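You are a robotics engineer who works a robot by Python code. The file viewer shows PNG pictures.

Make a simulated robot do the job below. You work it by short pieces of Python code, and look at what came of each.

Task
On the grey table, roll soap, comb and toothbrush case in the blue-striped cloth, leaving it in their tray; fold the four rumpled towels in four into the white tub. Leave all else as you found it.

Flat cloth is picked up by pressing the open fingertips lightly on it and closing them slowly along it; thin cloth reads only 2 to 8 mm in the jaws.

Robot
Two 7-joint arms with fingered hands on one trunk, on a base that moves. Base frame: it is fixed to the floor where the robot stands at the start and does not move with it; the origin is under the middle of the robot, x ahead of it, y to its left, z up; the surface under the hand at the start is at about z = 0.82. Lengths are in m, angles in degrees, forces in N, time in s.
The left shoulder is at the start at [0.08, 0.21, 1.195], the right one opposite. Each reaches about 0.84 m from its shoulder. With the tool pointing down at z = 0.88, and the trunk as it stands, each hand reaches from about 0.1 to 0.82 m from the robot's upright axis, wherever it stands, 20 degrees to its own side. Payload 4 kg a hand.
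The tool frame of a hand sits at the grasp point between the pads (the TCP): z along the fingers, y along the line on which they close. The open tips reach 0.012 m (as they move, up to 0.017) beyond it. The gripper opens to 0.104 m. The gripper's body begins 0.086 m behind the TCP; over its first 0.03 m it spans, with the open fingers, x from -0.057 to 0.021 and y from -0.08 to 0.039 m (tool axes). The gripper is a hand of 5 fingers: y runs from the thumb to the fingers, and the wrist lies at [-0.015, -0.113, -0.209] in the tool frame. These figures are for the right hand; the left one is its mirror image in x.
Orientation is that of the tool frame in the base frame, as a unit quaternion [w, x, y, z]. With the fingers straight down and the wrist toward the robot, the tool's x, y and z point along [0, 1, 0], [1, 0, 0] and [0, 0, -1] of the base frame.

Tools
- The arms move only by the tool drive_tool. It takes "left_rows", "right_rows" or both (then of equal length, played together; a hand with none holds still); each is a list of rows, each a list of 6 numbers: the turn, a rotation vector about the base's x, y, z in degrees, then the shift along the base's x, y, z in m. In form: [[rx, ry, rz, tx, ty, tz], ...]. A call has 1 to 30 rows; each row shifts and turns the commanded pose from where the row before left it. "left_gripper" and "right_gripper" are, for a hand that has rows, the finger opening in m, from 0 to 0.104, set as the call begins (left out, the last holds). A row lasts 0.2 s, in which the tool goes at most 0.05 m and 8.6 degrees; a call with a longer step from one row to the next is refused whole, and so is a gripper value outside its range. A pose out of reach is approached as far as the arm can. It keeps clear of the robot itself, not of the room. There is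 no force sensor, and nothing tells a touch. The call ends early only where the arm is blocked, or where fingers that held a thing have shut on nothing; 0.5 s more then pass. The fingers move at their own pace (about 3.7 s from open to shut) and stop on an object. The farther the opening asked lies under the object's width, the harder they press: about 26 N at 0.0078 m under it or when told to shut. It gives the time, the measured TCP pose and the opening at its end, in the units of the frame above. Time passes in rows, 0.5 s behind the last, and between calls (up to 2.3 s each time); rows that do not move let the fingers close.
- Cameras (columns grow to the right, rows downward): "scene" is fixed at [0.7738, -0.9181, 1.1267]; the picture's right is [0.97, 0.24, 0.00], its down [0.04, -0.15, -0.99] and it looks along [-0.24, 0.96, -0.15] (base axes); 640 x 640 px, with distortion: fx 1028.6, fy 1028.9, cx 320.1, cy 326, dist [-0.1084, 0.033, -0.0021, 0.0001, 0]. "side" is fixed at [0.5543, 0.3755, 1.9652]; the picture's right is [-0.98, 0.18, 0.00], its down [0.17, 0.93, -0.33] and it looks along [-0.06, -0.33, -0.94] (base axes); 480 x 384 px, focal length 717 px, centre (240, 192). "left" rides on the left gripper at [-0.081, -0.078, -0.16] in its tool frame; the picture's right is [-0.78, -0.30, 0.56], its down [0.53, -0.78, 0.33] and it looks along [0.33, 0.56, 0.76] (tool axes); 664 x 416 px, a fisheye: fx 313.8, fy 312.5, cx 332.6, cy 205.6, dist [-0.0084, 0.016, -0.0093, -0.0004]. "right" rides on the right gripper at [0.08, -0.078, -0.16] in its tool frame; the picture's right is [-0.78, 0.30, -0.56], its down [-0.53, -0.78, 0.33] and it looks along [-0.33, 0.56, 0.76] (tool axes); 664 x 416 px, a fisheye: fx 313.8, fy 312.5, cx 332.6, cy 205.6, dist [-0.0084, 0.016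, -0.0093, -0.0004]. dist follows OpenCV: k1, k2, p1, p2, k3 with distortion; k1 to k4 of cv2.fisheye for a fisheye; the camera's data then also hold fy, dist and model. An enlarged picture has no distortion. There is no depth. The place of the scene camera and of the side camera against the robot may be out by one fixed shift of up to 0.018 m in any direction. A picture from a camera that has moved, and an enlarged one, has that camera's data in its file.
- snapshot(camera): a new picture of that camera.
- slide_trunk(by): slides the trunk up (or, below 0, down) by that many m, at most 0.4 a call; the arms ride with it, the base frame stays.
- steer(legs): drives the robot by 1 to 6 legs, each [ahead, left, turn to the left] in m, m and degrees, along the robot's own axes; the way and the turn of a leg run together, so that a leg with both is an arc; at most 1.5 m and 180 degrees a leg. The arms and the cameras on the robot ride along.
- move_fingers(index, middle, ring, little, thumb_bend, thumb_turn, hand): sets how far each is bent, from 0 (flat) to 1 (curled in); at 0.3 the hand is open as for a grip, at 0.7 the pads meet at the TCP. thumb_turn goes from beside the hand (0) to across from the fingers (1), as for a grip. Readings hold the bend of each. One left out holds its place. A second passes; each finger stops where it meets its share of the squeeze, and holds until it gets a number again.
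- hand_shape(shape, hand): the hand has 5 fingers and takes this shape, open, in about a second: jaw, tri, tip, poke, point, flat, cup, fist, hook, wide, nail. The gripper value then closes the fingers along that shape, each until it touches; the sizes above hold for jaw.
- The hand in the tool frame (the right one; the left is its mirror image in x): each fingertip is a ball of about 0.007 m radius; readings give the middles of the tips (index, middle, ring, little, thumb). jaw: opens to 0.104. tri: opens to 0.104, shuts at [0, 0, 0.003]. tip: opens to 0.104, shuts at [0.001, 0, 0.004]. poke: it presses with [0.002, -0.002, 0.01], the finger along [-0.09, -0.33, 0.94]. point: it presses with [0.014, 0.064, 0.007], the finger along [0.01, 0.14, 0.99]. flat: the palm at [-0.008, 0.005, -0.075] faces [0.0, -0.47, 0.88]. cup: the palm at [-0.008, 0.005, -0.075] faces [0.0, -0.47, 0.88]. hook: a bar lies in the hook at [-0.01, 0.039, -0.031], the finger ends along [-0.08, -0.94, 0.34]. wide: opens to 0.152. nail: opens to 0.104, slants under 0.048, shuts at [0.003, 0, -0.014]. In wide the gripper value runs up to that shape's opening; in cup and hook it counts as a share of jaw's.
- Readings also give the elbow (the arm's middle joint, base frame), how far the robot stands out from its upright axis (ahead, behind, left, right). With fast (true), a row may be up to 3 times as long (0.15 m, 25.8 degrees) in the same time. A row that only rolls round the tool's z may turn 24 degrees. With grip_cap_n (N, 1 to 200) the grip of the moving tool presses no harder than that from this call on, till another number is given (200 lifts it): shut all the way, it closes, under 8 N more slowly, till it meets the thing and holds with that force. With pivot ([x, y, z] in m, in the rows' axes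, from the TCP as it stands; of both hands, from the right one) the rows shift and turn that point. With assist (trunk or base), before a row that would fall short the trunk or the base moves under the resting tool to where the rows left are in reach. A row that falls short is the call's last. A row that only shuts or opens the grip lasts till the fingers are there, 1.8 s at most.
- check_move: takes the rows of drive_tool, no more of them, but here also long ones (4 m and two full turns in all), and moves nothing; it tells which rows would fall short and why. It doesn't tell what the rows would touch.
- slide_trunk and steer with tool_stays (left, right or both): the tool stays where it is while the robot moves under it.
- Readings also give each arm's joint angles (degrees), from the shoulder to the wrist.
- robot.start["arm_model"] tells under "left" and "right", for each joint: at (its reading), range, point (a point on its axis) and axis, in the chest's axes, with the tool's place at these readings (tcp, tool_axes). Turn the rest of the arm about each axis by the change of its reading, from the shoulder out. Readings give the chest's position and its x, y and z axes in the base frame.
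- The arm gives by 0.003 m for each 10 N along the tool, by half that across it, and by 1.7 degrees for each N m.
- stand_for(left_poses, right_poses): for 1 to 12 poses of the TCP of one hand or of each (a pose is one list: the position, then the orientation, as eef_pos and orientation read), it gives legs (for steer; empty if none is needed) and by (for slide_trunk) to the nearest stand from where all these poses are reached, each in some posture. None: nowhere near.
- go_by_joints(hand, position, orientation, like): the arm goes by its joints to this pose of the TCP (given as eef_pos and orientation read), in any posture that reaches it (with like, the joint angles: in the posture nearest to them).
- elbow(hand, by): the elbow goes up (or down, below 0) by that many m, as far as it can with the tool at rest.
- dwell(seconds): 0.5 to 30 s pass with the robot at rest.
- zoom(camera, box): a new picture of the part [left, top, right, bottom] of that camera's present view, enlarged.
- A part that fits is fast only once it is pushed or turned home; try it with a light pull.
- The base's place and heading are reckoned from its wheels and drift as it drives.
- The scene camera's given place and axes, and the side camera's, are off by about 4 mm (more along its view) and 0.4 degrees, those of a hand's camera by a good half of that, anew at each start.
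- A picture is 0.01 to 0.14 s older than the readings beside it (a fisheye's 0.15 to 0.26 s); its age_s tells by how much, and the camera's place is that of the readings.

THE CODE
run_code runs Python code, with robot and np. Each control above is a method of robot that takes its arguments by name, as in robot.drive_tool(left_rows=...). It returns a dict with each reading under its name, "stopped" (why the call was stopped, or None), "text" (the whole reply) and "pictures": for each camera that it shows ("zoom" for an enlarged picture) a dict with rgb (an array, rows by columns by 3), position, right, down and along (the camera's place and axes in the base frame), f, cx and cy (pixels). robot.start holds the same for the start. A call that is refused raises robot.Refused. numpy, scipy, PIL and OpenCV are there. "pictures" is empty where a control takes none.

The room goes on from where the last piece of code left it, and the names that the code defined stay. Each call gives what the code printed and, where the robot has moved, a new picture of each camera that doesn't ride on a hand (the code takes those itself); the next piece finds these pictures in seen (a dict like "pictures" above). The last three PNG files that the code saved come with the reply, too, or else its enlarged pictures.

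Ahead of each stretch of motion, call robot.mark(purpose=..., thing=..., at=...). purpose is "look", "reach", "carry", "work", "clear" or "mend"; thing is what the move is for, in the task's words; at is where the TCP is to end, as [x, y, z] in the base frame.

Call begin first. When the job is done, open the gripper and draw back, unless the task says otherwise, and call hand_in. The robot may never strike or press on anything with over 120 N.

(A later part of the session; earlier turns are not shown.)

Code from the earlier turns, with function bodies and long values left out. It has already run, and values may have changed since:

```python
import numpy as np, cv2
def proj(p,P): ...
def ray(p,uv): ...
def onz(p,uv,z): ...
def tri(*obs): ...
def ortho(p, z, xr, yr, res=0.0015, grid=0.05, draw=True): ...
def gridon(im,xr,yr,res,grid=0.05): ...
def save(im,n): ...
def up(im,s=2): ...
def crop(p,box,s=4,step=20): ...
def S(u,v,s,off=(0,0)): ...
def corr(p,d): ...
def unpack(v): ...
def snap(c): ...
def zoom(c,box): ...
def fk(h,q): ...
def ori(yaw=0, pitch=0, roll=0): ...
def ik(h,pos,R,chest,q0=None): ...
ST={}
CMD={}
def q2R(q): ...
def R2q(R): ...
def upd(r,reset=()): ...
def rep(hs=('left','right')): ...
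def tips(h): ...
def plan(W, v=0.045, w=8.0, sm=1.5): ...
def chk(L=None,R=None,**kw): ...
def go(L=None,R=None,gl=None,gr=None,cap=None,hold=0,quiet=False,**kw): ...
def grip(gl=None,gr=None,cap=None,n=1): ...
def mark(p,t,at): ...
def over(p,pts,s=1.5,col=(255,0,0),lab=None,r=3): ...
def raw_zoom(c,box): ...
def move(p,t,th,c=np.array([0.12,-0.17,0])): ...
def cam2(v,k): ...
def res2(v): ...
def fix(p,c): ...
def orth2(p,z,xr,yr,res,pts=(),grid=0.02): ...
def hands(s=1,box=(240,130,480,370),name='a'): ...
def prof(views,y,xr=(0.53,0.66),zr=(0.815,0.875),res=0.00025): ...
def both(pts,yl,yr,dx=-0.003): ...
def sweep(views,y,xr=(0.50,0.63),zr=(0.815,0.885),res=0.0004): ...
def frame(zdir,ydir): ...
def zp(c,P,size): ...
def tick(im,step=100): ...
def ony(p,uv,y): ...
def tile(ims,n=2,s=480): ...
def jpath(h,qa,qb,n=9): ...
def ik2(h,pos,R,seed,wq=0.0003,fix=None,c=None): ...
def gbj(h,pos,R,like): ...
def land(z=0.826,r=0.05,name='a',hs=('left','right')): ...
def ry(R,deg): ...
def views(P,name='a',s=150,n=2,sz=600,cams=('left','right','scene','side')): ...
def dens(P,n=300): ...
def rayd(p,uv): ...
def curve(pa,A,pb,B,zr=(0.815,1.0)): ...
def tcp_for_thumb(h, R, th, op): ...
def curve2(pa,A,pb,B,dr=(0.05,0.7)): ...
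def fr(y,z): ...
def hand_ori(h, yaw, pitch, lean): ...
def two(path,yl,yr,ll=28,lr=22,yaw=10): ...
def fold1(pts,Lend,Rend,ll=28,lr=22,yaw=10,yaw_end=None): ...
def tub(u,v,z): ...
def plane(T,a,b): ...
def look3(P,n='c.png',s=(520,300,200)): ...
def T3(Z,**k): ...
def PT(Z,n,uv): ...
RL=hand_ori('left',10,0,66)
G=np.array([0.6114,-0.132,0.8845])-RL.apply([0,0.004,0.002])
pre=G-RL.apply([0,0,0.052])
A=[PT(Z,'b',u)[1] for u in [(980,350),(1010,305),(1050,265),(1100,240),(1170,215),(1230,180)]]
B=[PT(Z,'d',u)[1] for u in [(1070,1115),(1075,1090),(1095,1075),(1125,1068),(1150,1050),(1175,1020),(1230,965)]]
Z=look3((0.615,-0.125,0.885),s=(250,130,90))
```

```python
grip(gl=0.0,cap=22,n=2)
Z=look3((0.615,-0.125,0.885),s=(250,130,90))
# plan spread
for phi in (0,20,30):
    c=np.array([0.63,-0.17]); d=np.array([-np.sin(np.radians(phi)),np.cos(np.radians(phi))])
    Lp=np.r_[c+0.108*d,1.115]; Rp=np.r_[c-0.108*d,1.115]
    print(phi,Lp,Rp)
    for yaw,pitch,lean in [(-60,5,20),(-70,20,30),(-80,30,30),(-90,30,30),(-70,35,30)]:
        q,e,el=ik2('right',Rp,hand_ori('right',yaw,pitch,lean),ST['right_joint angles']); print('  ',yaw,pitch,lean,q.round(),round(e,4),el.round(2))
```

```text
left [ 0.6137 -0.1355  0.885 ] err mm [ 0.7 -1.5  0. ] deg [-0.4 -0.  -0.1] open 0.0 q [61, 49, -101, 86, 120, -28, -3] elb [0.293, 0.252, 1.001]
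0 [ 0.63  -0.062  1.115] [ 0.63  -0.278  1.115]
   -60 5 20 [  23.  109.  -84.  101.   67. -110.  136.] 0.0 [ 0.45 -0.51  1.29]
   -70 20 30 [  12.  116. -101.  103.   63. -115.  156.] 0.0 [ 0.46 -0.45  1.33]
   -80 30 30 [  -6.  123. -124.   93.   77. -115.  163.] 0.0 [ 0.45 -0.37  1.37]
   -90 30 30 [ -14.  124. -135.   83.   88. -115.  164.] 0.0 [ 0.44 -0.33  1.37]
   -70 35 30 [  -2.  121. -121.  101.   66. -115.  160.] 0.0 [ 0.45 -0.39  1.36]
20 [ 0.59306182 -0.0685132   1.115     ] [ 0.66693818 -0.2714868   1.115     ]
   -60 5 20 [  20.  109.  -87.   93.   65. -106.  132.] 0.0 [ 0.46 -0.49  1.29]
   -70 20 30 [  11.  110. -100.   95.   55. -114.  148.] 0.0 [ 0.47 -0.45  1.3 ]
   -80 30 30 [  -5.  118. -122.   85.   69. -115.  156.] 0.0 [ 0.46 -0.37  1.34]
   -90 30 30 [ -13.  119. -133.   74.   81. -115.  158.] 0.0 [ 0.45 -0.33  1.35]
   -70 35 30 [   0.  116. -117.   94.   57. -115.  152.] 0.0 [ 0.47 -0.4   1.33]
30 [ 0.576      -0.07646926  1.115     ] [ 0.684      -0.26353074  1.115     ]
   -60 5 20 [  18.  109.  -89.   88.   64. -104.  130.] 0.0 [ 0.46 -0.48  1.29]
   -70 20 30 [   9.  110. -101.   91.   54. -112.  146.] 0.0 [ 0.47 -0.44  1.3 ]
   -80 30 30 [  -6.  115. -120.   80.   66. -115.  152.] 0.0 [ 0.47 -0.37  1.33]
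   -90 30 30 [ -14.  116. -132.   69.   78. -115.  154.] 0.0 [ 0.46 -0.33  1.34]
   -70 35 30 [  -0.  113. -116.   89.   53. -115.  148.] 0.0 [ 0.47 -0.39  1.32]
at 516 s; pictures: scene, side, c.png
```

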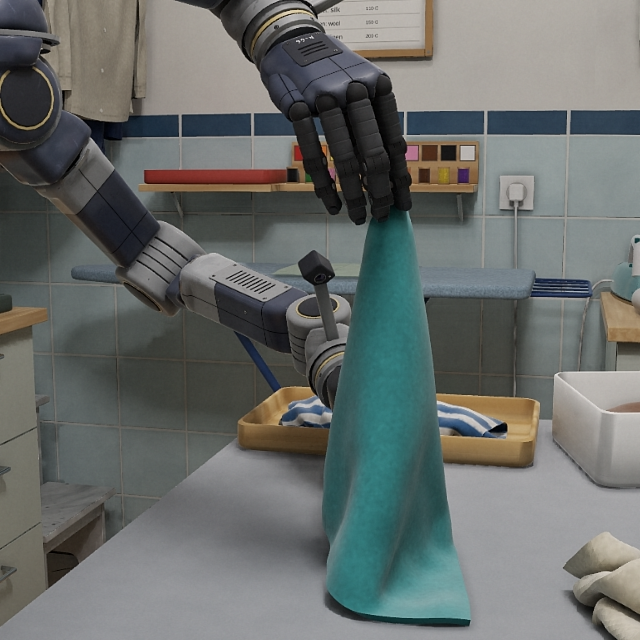

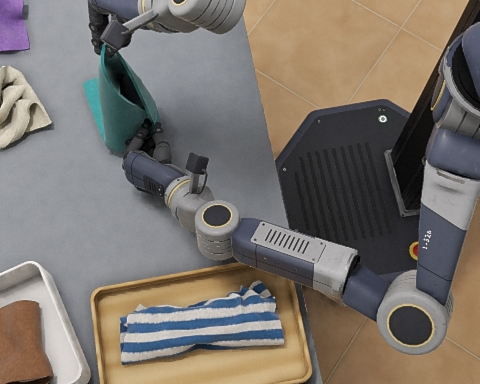

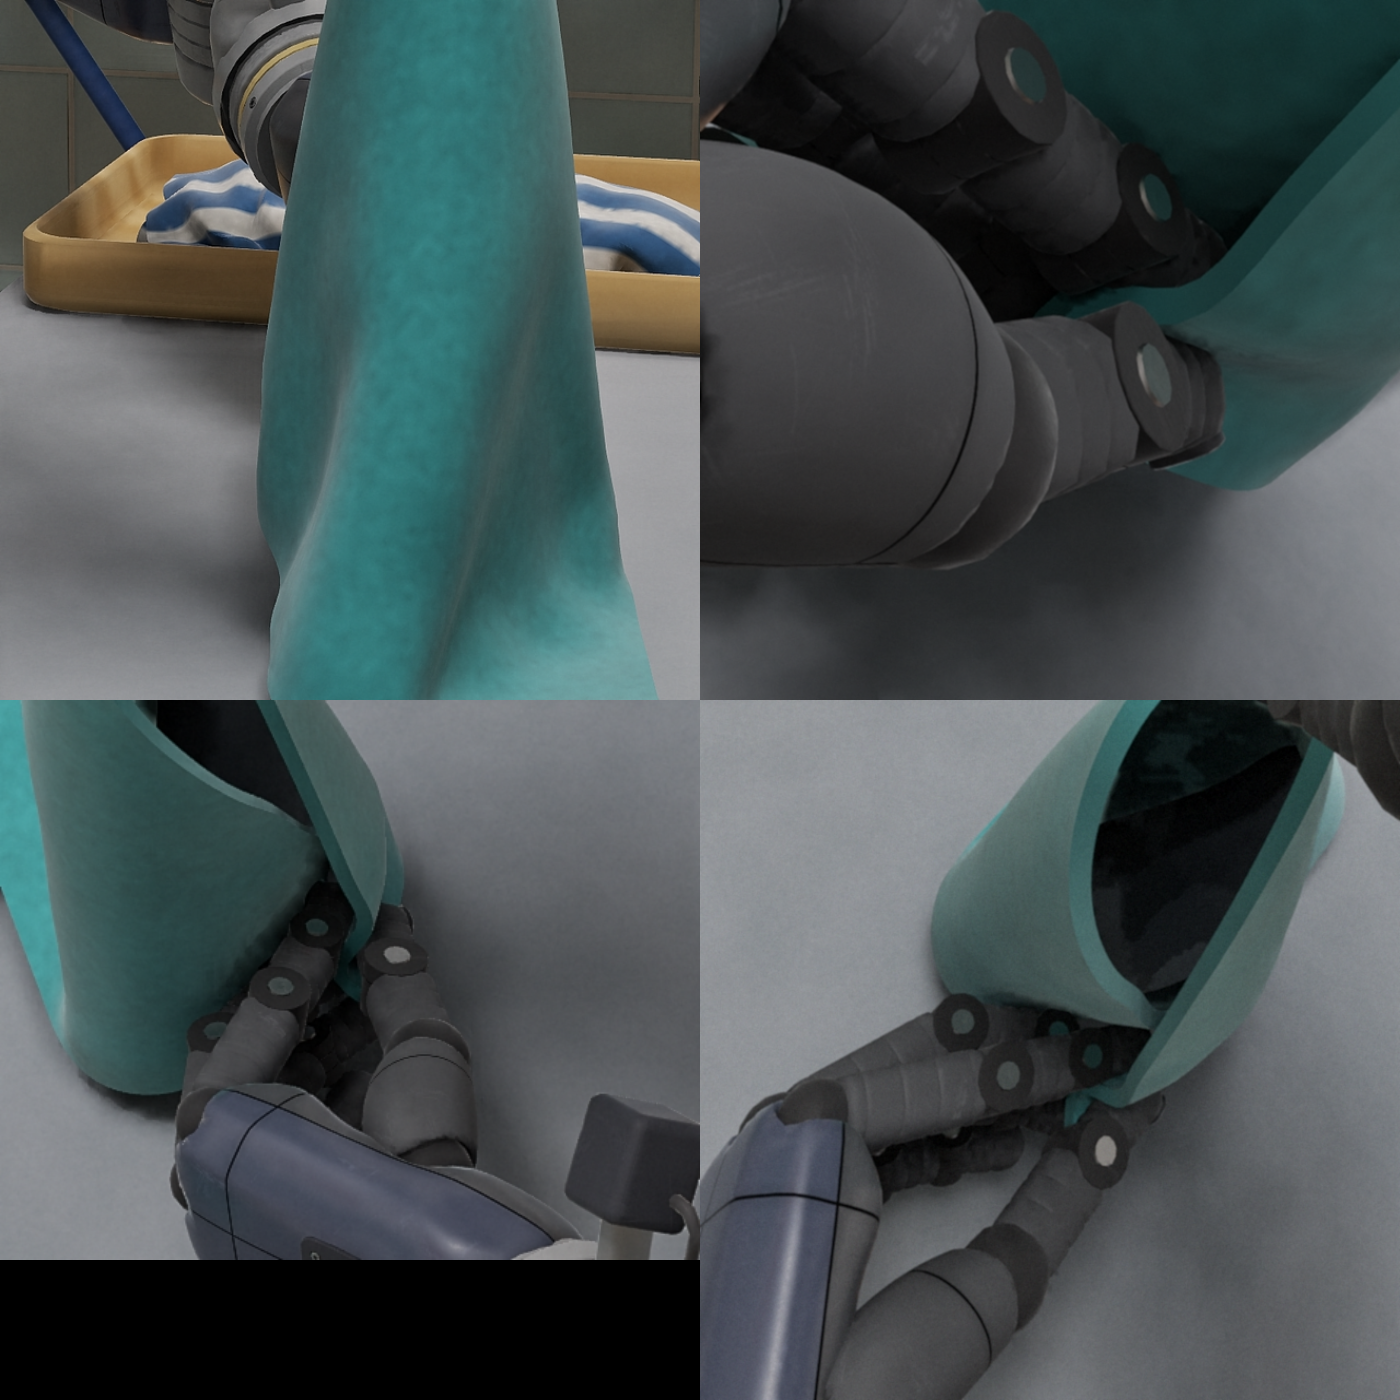

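```python
phi=20
Rp=np.array([0.665,-0.275,1.115]); d=np.array([-np.sin(np.radians(phi)),np.cos(np.radians(phi)),0])
R0_=np.array(CMD['right'][0])
L=[];R=[]
for s,el,az,rad in [(0.15,-68,50,0.215),(0.45,-45,38,0.212),(0.75,-22,27,0.212),(1,0,20,0.214)]:
    r=R0_+(Rp-R0_)*s
    l=r+rad*np.array([-np.sin(np.radians(az))*np.cos(np.radians(el)),np.cos(np.radians(az))*np.cos(np.radians(el)),np.sin(np.radians(el))])
    L.append((l,hand_ori('left',10-12*s,6*s,66-(66-32)*s))); R.append((r,hand_ori('right',-60-8*s,5,20+10*s)))
    print(l.round(3),r.round(3))
chk(L=L,R=R,v=0.025,w=6)
```

```text
[ 0.589 -0.13   0.903] [ 0.651 -0.182  1.102]
[ 0.563 -0.096  0.957] [ 0.656 -0.215  1.107]
[ 0.572 -0.072  1.032] [ 0.661 -0.248  1.111]
[ 0.592 -0.074  1.115] [ 0.665 -0.275  1.115]
13 rows: every row is in reach
left fingertips at the last pose, as now bent (base frame): [[0.596, -0.084, 1.115], [0.596, -0.068, 1.106], [0.593, -0.052, 1.101], [0.594, -0.032, 1.103], [0.585, -0.077, 1.111]]
right fingertips at the last pose, as now bent (base frame): [[0.673, -0.272, 1.115], [0.659, -0.281, 1.106], [0.643, -0.284, 1.1], [0.626, -0.291, 1.104], [0.663, -0.268, 1.111]]
at 516 s; pictures: scene, side
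```

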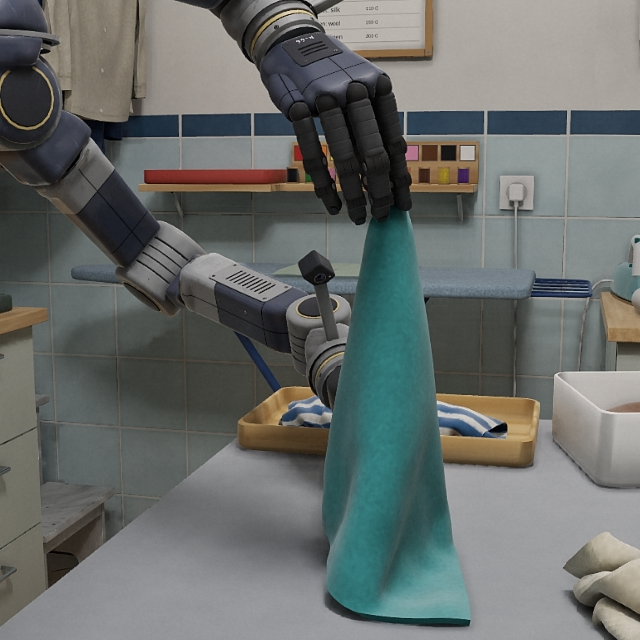

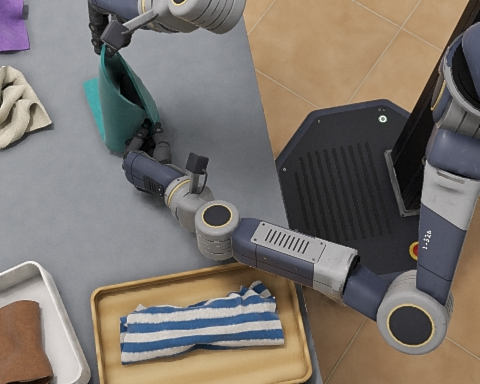

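```python
mark('work','teal towel',L[-1][0])
go(L=L,R=R,v=0.02,w=6,hold=3)
Z=look3((0.63,-0.17,1.0),s=(520,380,260))
```

```text
left [ 0.5924 -0.0768  1.1154] err mm [ 0.6 -2.9  0.4] deg [-0.5  0.  -0.5] open 0.0 q [57, 87, -68, 120, 70, -65, 76] elb [0.345, 0.304, 1.171]
right [ 0.6647 -0.2741  1.1152] err mm [-0.3  0.9  0.2] deg [ 0.2  0.1 -0.3] open 0.0 q [21, 108, -88, 98, 61, -108, 147] elb [0.458, -0.496, 1.288]
at 520 s; pictures: scene, side, c.png
```

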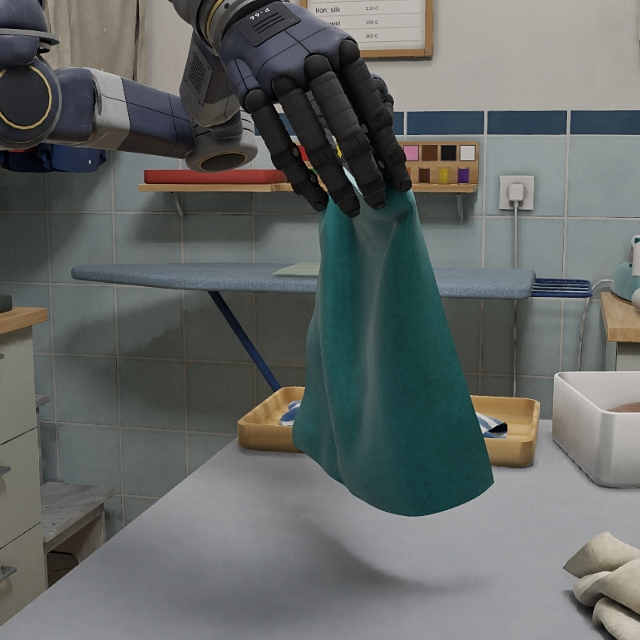

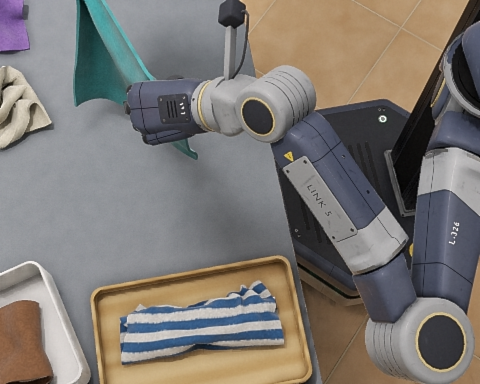

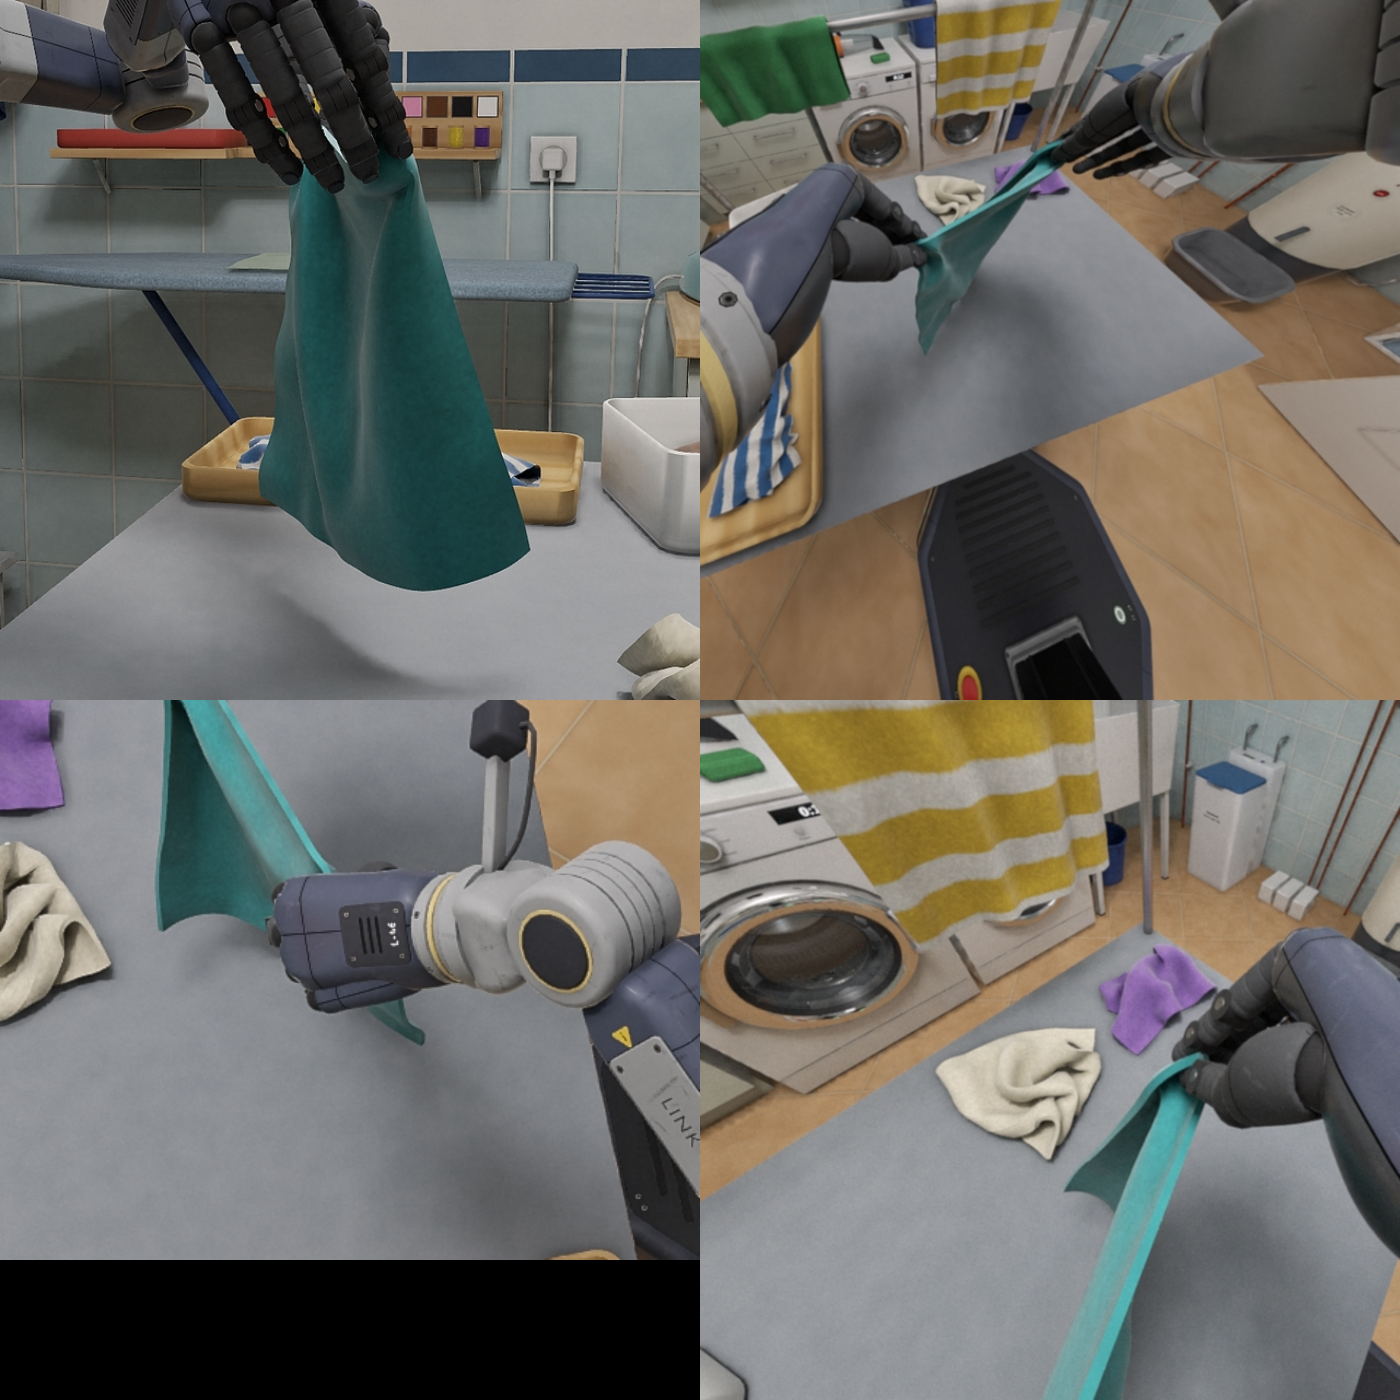

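```python
def pair(c,phi,sep):
    d=np.array([-np.sin(np.radians(phi)),np.cos(np.radians(phi)),0]); c=np.array(c,float); return c+d*sep/2,c-d*sep/2
L=[];R=[]
for c,phi,pl_,ll,yr_,lr_ in [((0.70,-0.105,1.11),16,6,32,-70,30),((0.755,-0.068,1.085),14,6,32,-72,30),((0.755,-0.068,1.05),14,6,32,-72,30),((0.69,-0.08,0.995),12,6,32,-72,28),((0.61,-0.095,0.925),10,6,32,-72,25),((0.535,-0.108,0.862),10,6,32,-72,22)]:
    l,r=pair(c,phi,0.212)
    L.append((l,hand_ori('left',0,pl_,ll))); R.append((r,hand_ori('right',yr_,3,lr_)))
chk(L=L,R=R,v=0.025,w=6)
q=ST['right_joint angles']; ql=ST['left_joint angles']
for (l,Rl),(r,Rr) in zip(L,R):
    q,e,el=ik2('right',r,Rr,q); ql,e2,el2=ik2('left',l,Rl,ql); print(q.round(),round(e,4),el.round(2),ql.round(),round(e2,4),el2.round(2))
```

```text
23 rows: every row is in reach
left fingertips at the last pose, as now bent (base frame): [[0.522, -0.015, 0.863], [0.521, 0.002, 0.853], [0.519, 0.018, 0.848], [0.52, 0.038, 0.849], [0.51, -0.007, 0.858]]
right fingertips at the last pose, as now bent (base frame): [[0.562, -0.209, 0.861], [0.546, -0.218, 0.854], [0.53, -0.219, 0.85], [0.512, -0.225, 0.857], [0.551, -0.205, 0.858]]
[   4.  105.  -93.   73.   57. -104.  142.] 0.0 [ 0.49 -0.42  1.27] [ 59.  82. -67. 100.  80. -62.  48.] 0.0 [0.34 0.31 1.14]
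[ -7. 100. -97.  52.  54. -98. 137.] 0.0 [ 0.49 -0.36  1.25] [ 55.  79. -68.  84.  83. -59.  34.] 0.0 [0.35 0.29 1.13]
[ -7.  97. -98.  53.  52. -96. 140.] 0.0 [ 0.5  -0.36  1.23] [ 56.  75. -70.  85.  80. -56.  32.] 0.0 [0.35 0.29 1.11]
[  -1.   93. -100.   72.   52. -102.  152.] 0.0 [ 0.5  -0.39  1.21] [ 66.  66. -78. 100.  71. -53.  37.] 0.0 [0.29 0.3  1.07]
[   2.   85. -104.   88.   51. -107.  166.] 0.0 [ 0.5  -0.41  1.18] [ 83.  54. -95. 113.  59. -47.  37.] 0.0 [0.21 0.29 1.02]
[   4.   69. -104.   96.   40. -115.  172.] 0.0 [ 0.48 -0.42  1.09] [ 103.   52. -121.  119.   48.  -35.   35.] 0.0 [0.13 0.28 1.02]
at 523 s; pictures: scene, side
```

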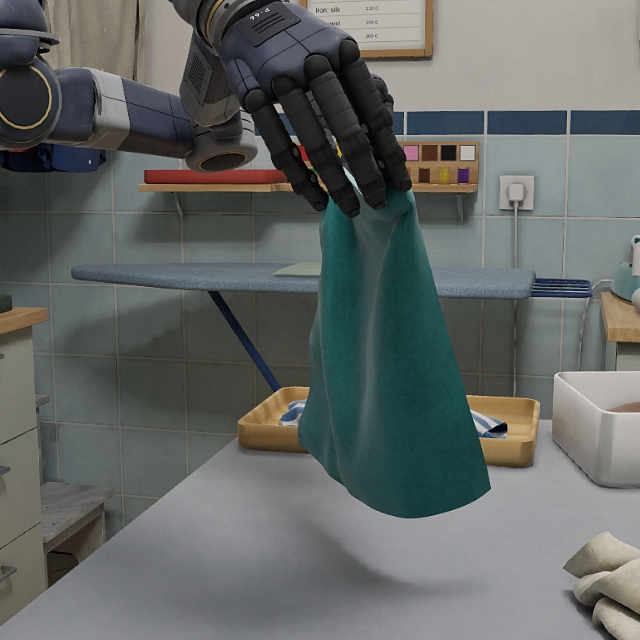

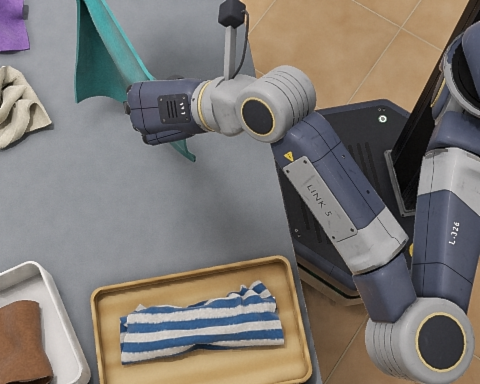

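```python
L=[];R=[]
for c,phi,yl_,pl_,ll,yr_,lr_ in [((0.70,-0.105,1.11),16,0,6,32,-70,30),((0.765,-0.066,1.08),14,0,6,32,-72,30),((0.75,-0.069,1.052),14,0,6,32,-72,30),((0.68,-0.082,0.995),12,5,6,32,-70,26),((0.61,-0.095,0.93),10,10,4,32,-66,20)]:
    l,r=pair(c,phi,0.212)
    L.append((l,hand_ori('left',yl_,pl_,ll))); R.append((r,hand_ori('right',yr_,3,lr_)))
mark('work','teal towel',L[-1][0])
go(L=L,R=R,v=[0.025,0.015,0.012,0.02,0.02],w=6,hold=1)
Z=look3((0.67,-0.09,0.87),s=(400,380,260))
```

```text
left [0.5917 0.0078 0.93  ] err mm [ 0.1 -1.6  0. ] deg [-0.   0.2 -0.1] open 0.0 q [78, 58, -89, 107, 76, -51, 21] elb [0.232, 0.296, 1.033]
right [ 0.6281 -0.199   0.9303] err mm [-0.3  0.4  0.3] deg [ 0.   0.1 -0.1] open 0.0 q [3, 88, -104, 89, 54, -105, 158] elb [0.497, -0.414, 1.188]
at 528 s; pictures: scene, side, c.png
```

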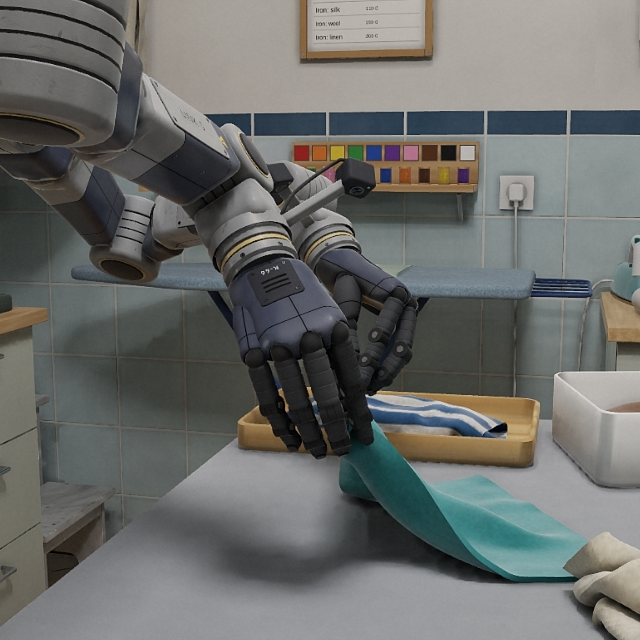

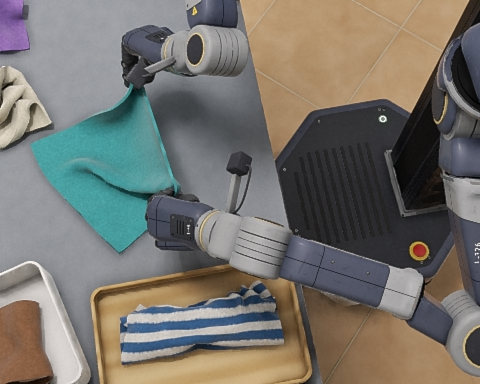

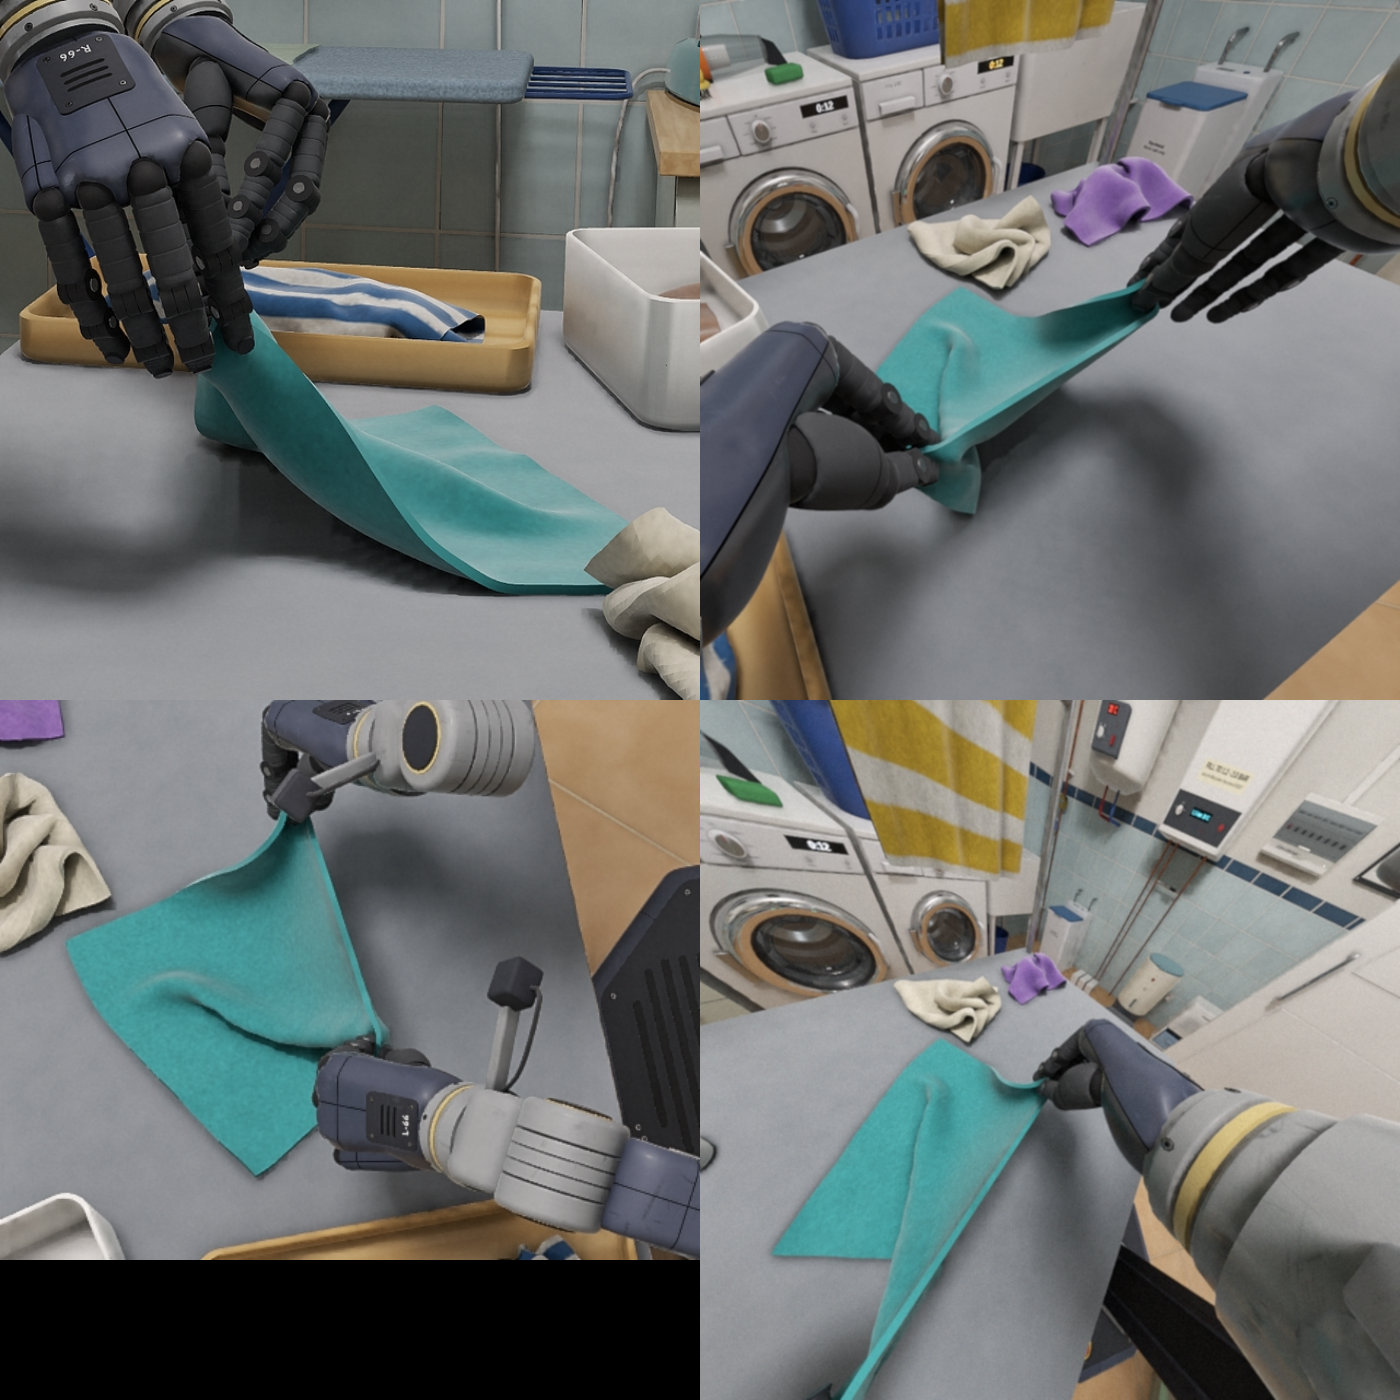

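```python
pd=snap('side')
for uv in [(30,145),(120,252)]: print(onz(pd,uv,0.825))
F=T3(Z,c=(66,942),d=(942,1040)); D=T3(Z,c=(259,1176),d=(772,1253))
print(np.linalg.norm(F-D), np.degrees(np.arctan2(F[0]-D[0],D[1]-F[1])))
```

```text
[ 0.82720298 -0.1703024   0.825     ]
[0.69907088 0.04587781 0.825     ]
[ 0.8256 -0.1705  0.8207] [0.0029 0.0029]
[0.6975 0.0497 0.8318] [0.0006 0.0006]
0.25498169188517217 30.179065133575534
at 528 s; pictures: none, as the robot has not moved
```

```python
L=[];R=[]
for c,phi,yl_,pl_,ll,yr_,lr_ in [((0.565,-0.128,0.895),17,20,3,34,-60,17),((0.522,-0.156,0.862),22,28,2,35,-55,14)]:
    l,r=pair(c,phi,0.211)
    if c[2]<0.87: r[2]=0.85; l[2]=0.866
    L.append((l,hand_ori('left',yl_,pl_,ll))); R.append((r,hand_ori('right',yr_,0,lr_)))
chk(L=L,R=R,v=0.02,w=6)
mark('work','teal towel',L[-1][0])
go(L=L,R=R,v=0.018,w=6,hold=1)
Z=look3((0.63,-0.11,0.85),s=(400,380,260))
```

```text
9 rows: every row is in reach
left fingertips at the last pose, as now bent (base frame): [[0.482, -0.071, 0.867], [0.488, -0.055, 0.857], [0.493, -0.04, 0.851], [0.504, -0.023, 0.851], [0.476, -0.059, 0.863]]
right fingertips at the last pose, as now bent (base frame): [[0.569, -0.25, 0.848], [0.555, -0.262, 0.843], [0.539, -0.268, 0.842], [0.525, -0.279, 0.851], [0.558, -0.249, 0.847]]
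left [ 0.4821 -0.0601  0.8657] err mm [-0.4 -1.9 -0.3] deg [-0.3  0.1 -0. ] open 0.0 q [88, 50, -109, 112, 81, -50, 2] elb [0.187, 0.278, 1.007]
right [ 0.56   -0.2527  0.8503] err mm [-1.5  1.1  0.3] deg [-0.1  0.4 -0. ] open 0.0 q [16, 81, -115, 105, 46, -96, 158] elb [0.48, -0.476, 1.157]
at 530 s; pictures: scene, side, c.png
```

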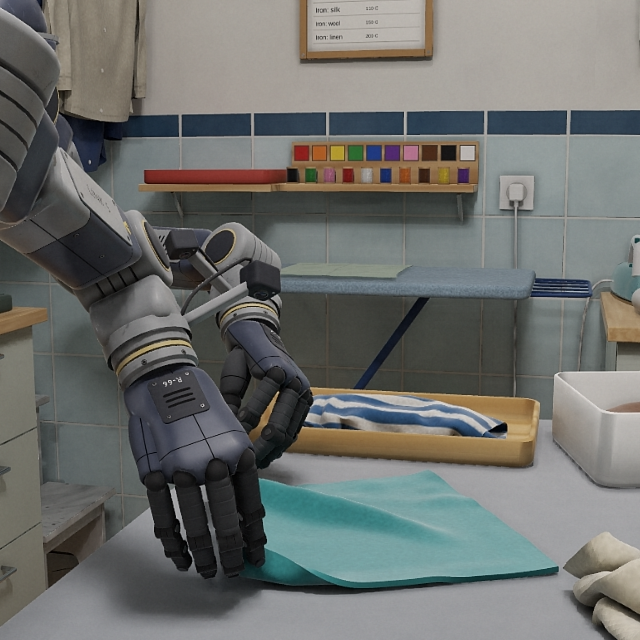

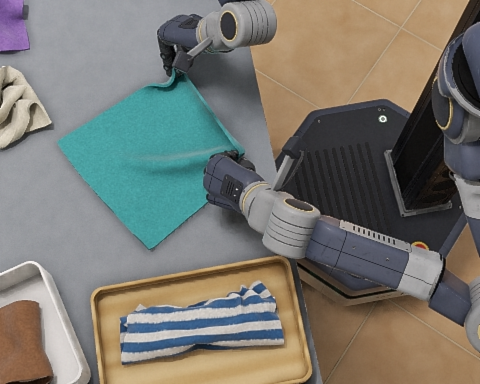

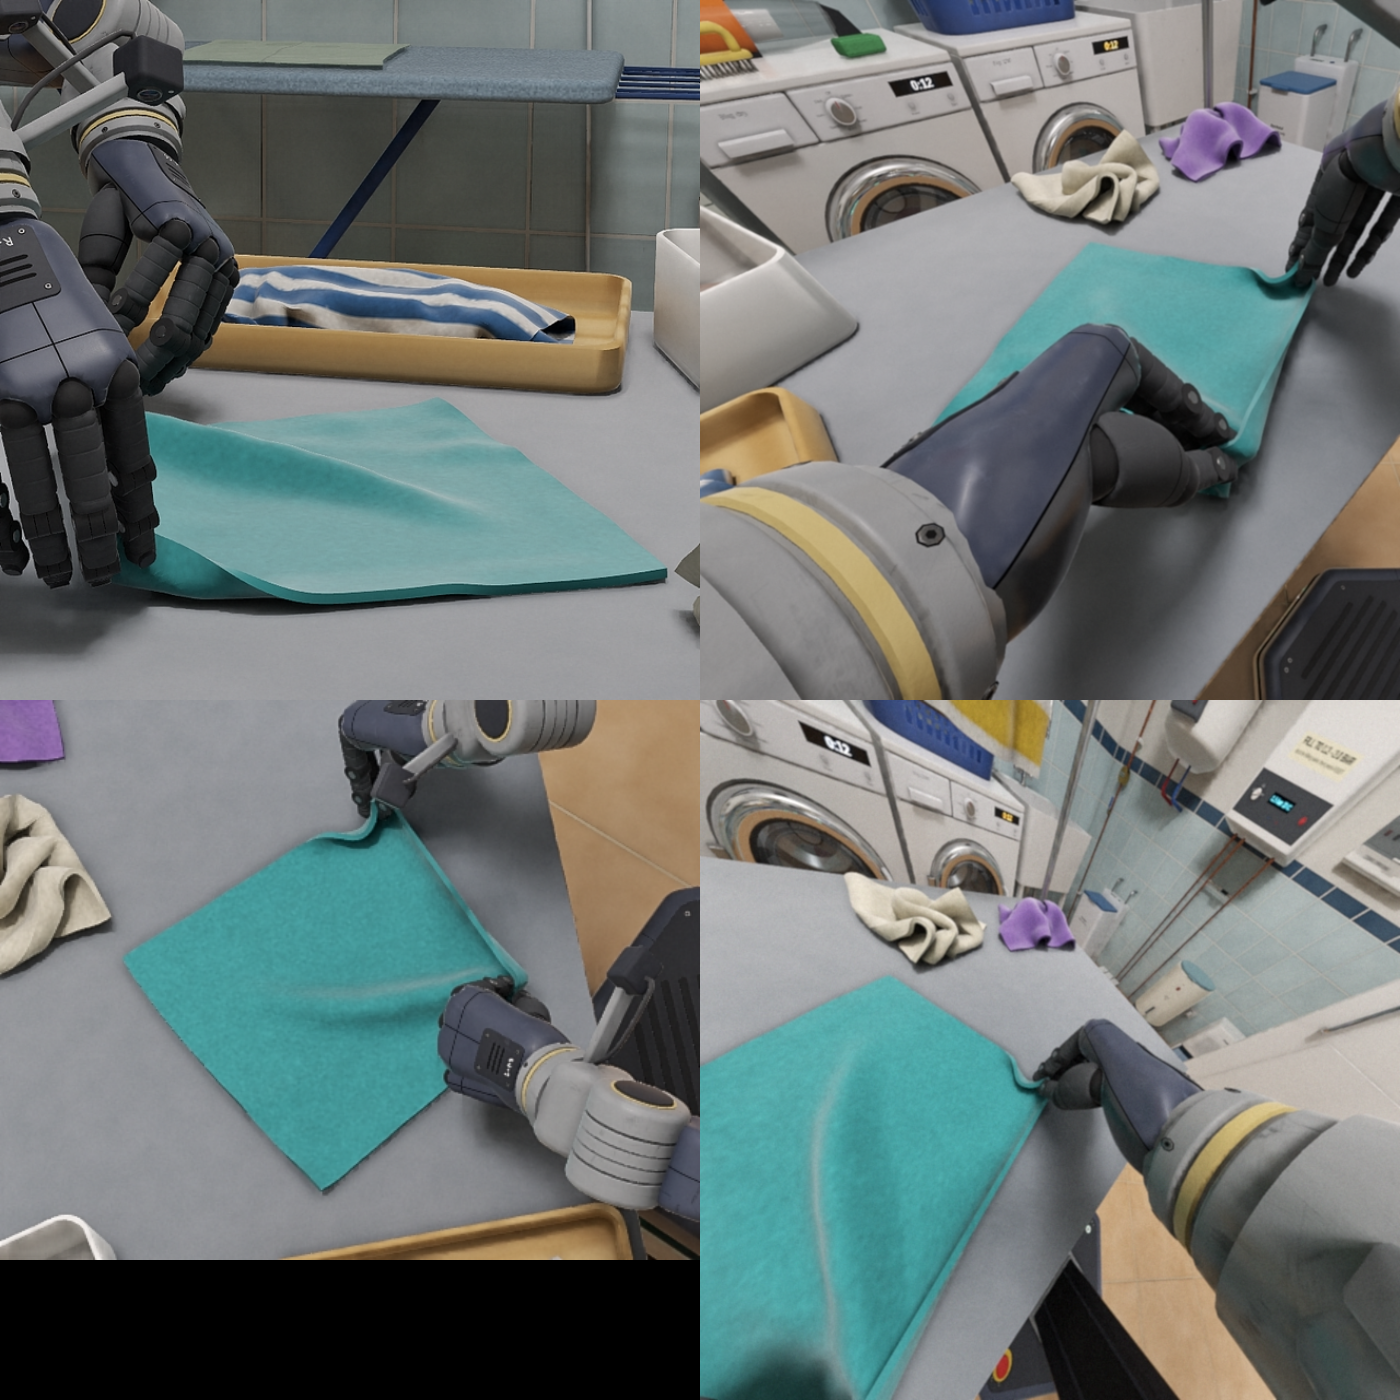

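```python
F=T3(Z,c=(124,960),d=(890,977),a=(666,572),b=(1093,243)); D=T3(Z,c=(326,1190),a=(440,399))
phi=np.degrees(np.arctan2(F[0]-D[0],D[1]-F[1])); print(phi,np.linalg.norm(F-D))
n=np.array([np.cos(np.radians(phi)),np.sin(np.radians(phi)),0]); d=np.array([-n[1],n[0],0])
C=(F+D)/2-0.125*n; print(C)
Lh=C+0.095*d; Rh=C-0.095*d; Lh[2]=Rh[2]=0.885
RLp=hand_ori('left',-phi+8,1.5,8); RRp=hand_ori('right',phi+6,1.5,8)
l0,Rl0=CMD['left']; r0,Rr0=CMD['right']
L=[(l0+[0,0,0.012],Rl0),(l0+[0.02,0,0.04],hand_ori('left',15,2,28)),(Lh,RLp)]
R=[(r0+[0,0,0.012],Rr0),(r0+[0.02,0.0,0.05],hand_ori('right',-35,0,12)),(Rh,RRp)]
chk(L=L+[(Lh-[0,0,0.05],RLp)],R=R+[(Rh-[0,0,0.05],RRp)],v=0.025,w=7)
print(ik2('left',Lh-[0,0,0.05],RLp,ST['left_joint angles'])); print(ik2('right',Rh-[0,0,0.05],RRp,[30,60,-60,100,40,-90,47]))
```

```text
[ 0.7798 -0.1658  0.8243] [0.0007 0.0035 0.0019 0.0026]
[0.6504 0.0524 0.8289] [0.0026 0.0026]
30.67641873165205 0.2536705885326368
[ 0.60760888 -0.12046818  0.82659951]
18 rows: every row is in reach
left fingertips at the last pose, as now bent (base frame): [[0.567, -0.047, 0.832], [0.558, -0.029, 0.83], [0.549, -0.015, 0.831], [0.544, 0.002, 0.841], [0.554, -0.044, 0.831]]
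right fingertips at the last pose, as now bent (base frame): [[0.653, -0.193, 0.832], [0.666, -0.207, 0.83], [0.673, -0.223, 0.83], [0.683, -0.235, 0.841], [0.653, -0.205, 0.832]]
(array([ 58.57715724,  27.44644329, -97.14859949, 113.51237194,
        -4.99941563, -86.89464359,  69.64535159]), np.float64(2.8845518520796377e-05), array([0.25524616, 0.17377971, 0.92956176]))
(array([ 32.23758176,  45.60159588, -70.96838612,  82.49089452,
        48.83880116, -59.31777016,   3.66455832]), np.float64(1.3651912621299051e-05), array([ 0.36630549, -0.50436518,  0.98021254]))
at 530 s; pictures: scene, side
```

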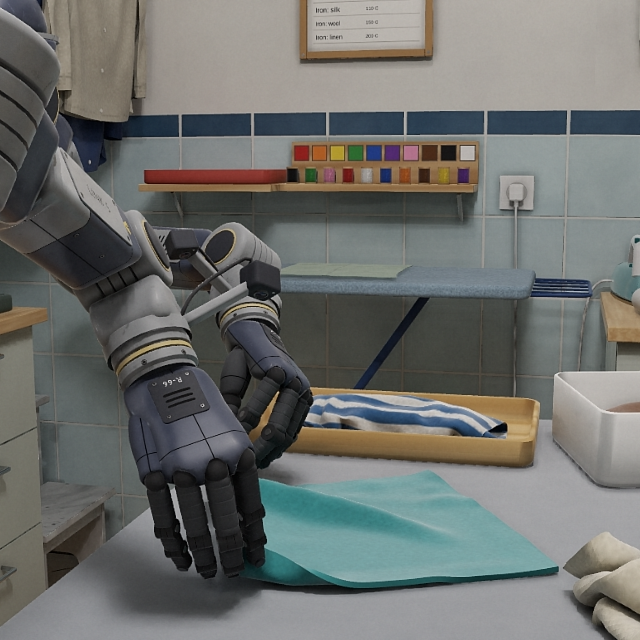

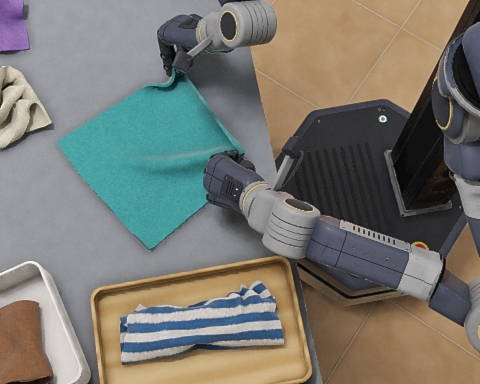

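```python
mark('clear','teal towel',r0+[0,0,0.02])
go(L=[(l0+[0,0,0.006],Rl0)],R=[(r0+[0,0,0.014],Rr0)],gl=0.06,gr=0.06,v=0.003)
Z=look3((0.56,-0.15,0.85),s=(400,380,260))
```

```text
left [ 0.4829 -0.0593  0.872 ] err mm [ 0.4 -1.1  0. ] deg [-0.3  0.1 -0. ] open 0.0594 q [88, 51, -108, 113, 81, -51, 2] elb [0.188, 0.28, 1.009]
right [ 0.5616 -0.2527  0.8639] err mm [ 0.1  1.1 -0.1] deg [-0.2  0.3 -0.1] open 0.0602 q [16, 83, -114, 106, 48, -96, 157] elb [0.481, -0.477, 1.168]
at 533 s; pictures: scene, side, c.png
```

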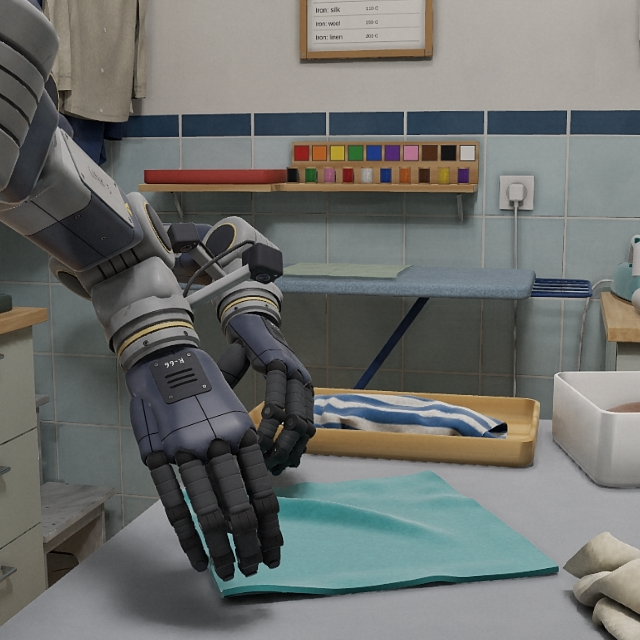

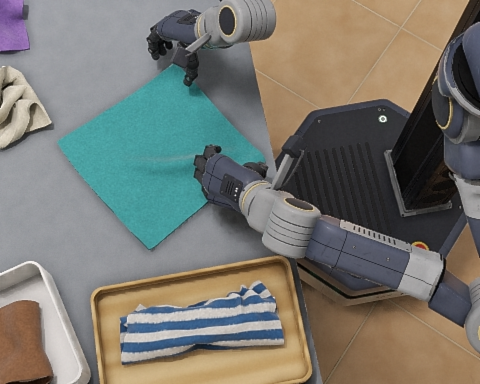

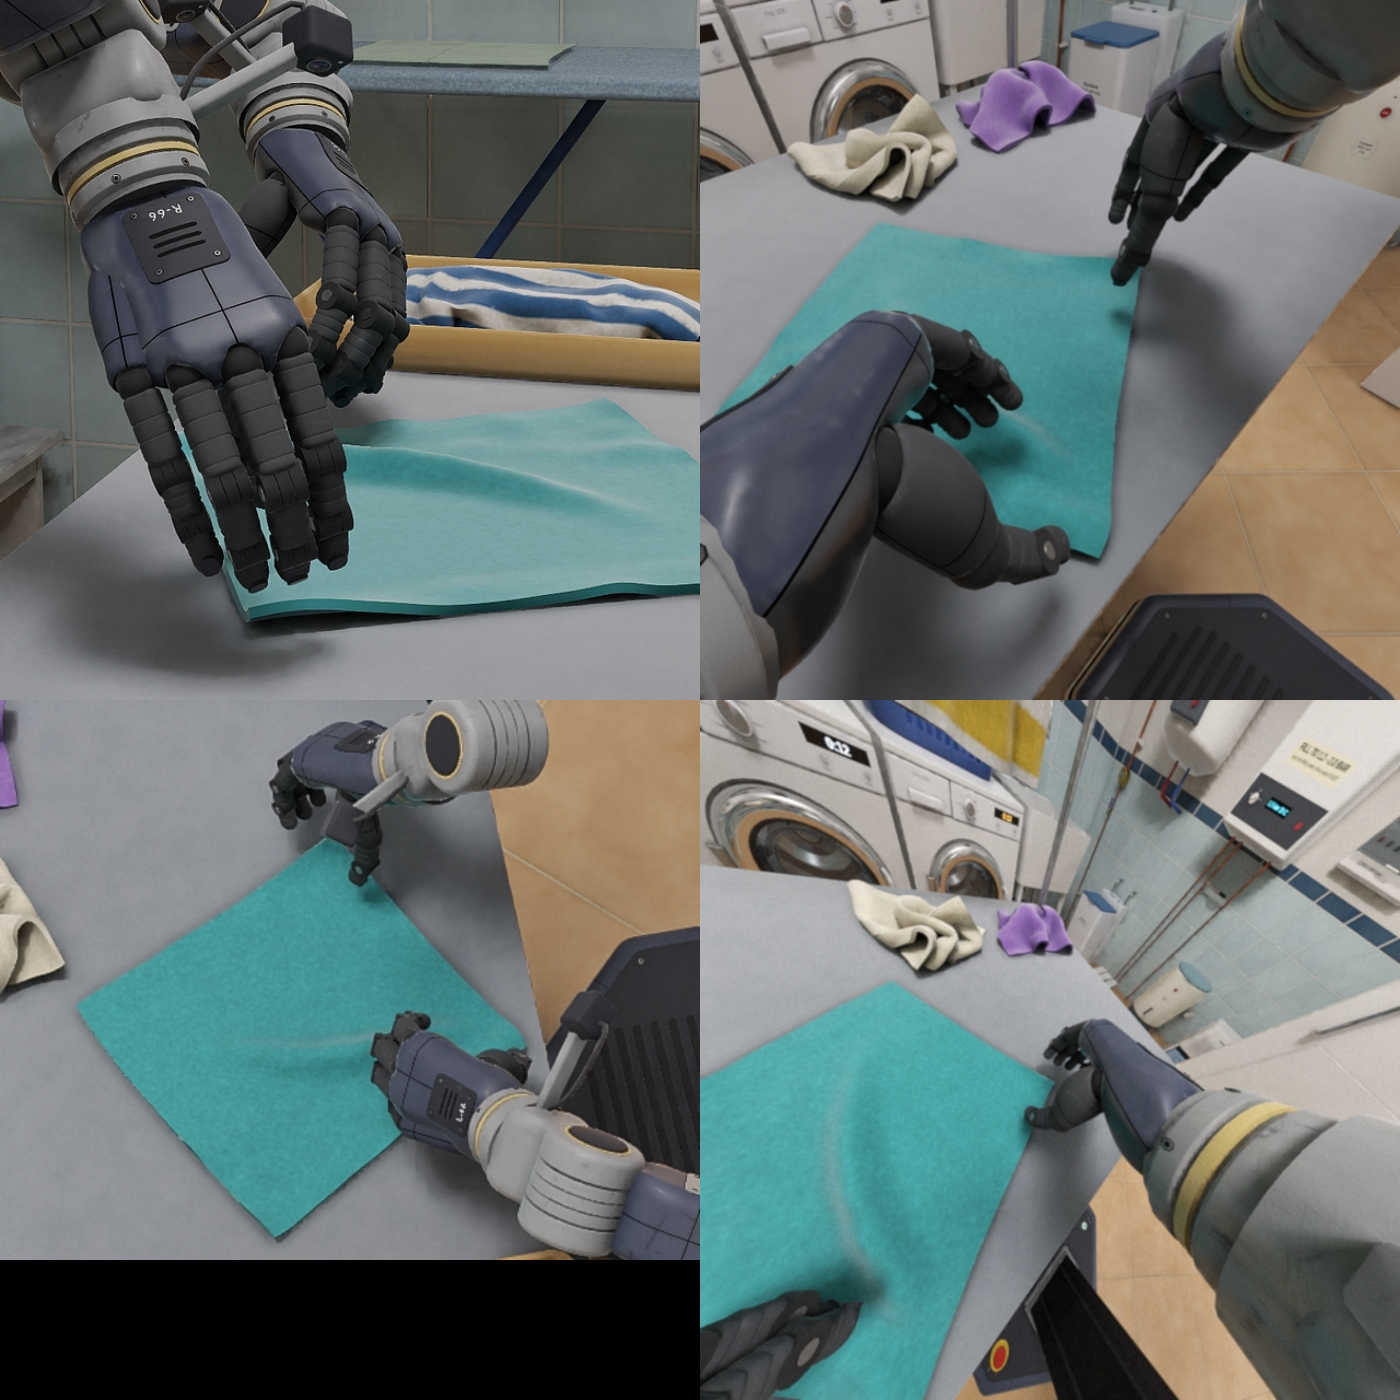

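```python
E=onz(*PT(Z,'b',(1099,554)),0.826); print(E)
T=T3(Z,a=(243,612),b=(1138,257)); print(onz(*PT(Z,'a',(243,612)),0.828))
F=T3(Z,c=(78,1005),d=(893,982),b=(883,223)); D=T3(Z,c=(276,1238),a=(606,399))
for a,b in [(E,T),(T,F),(F,D),(D,E)]: print(np.linalg.norm((a-b)[:2]).round(4))
mL=(E+D)/2; mR=(T+F)/2; print(mL,mR)
save(orth2(snap('side'),0.826,(0.42,0.82),(-0.32,0.08),0.0005,pts=[E,T,F,D,mL,mR]),'a.png')
```

```text
[ 0.43426739 -0.06715933  0.826     ]
[ 0.5563 -0.2841  0.834 ] [0.004 0.004]
[ 0.54823111 -0.27345527  0.828     ]
[ 0.7778 -0.166   0.8282] [0.0013 0.0028 0.0031]
[0.6518 0.0522 0.8291] [0.0012 0.0012]
0.2489
0.2511
0.252
0.2482
[ 0.54305117 -0.00745532  0.82757236] [ 0.66703888 -0.22502696  0.83109398]
at 533 s; pictures: a.png
```

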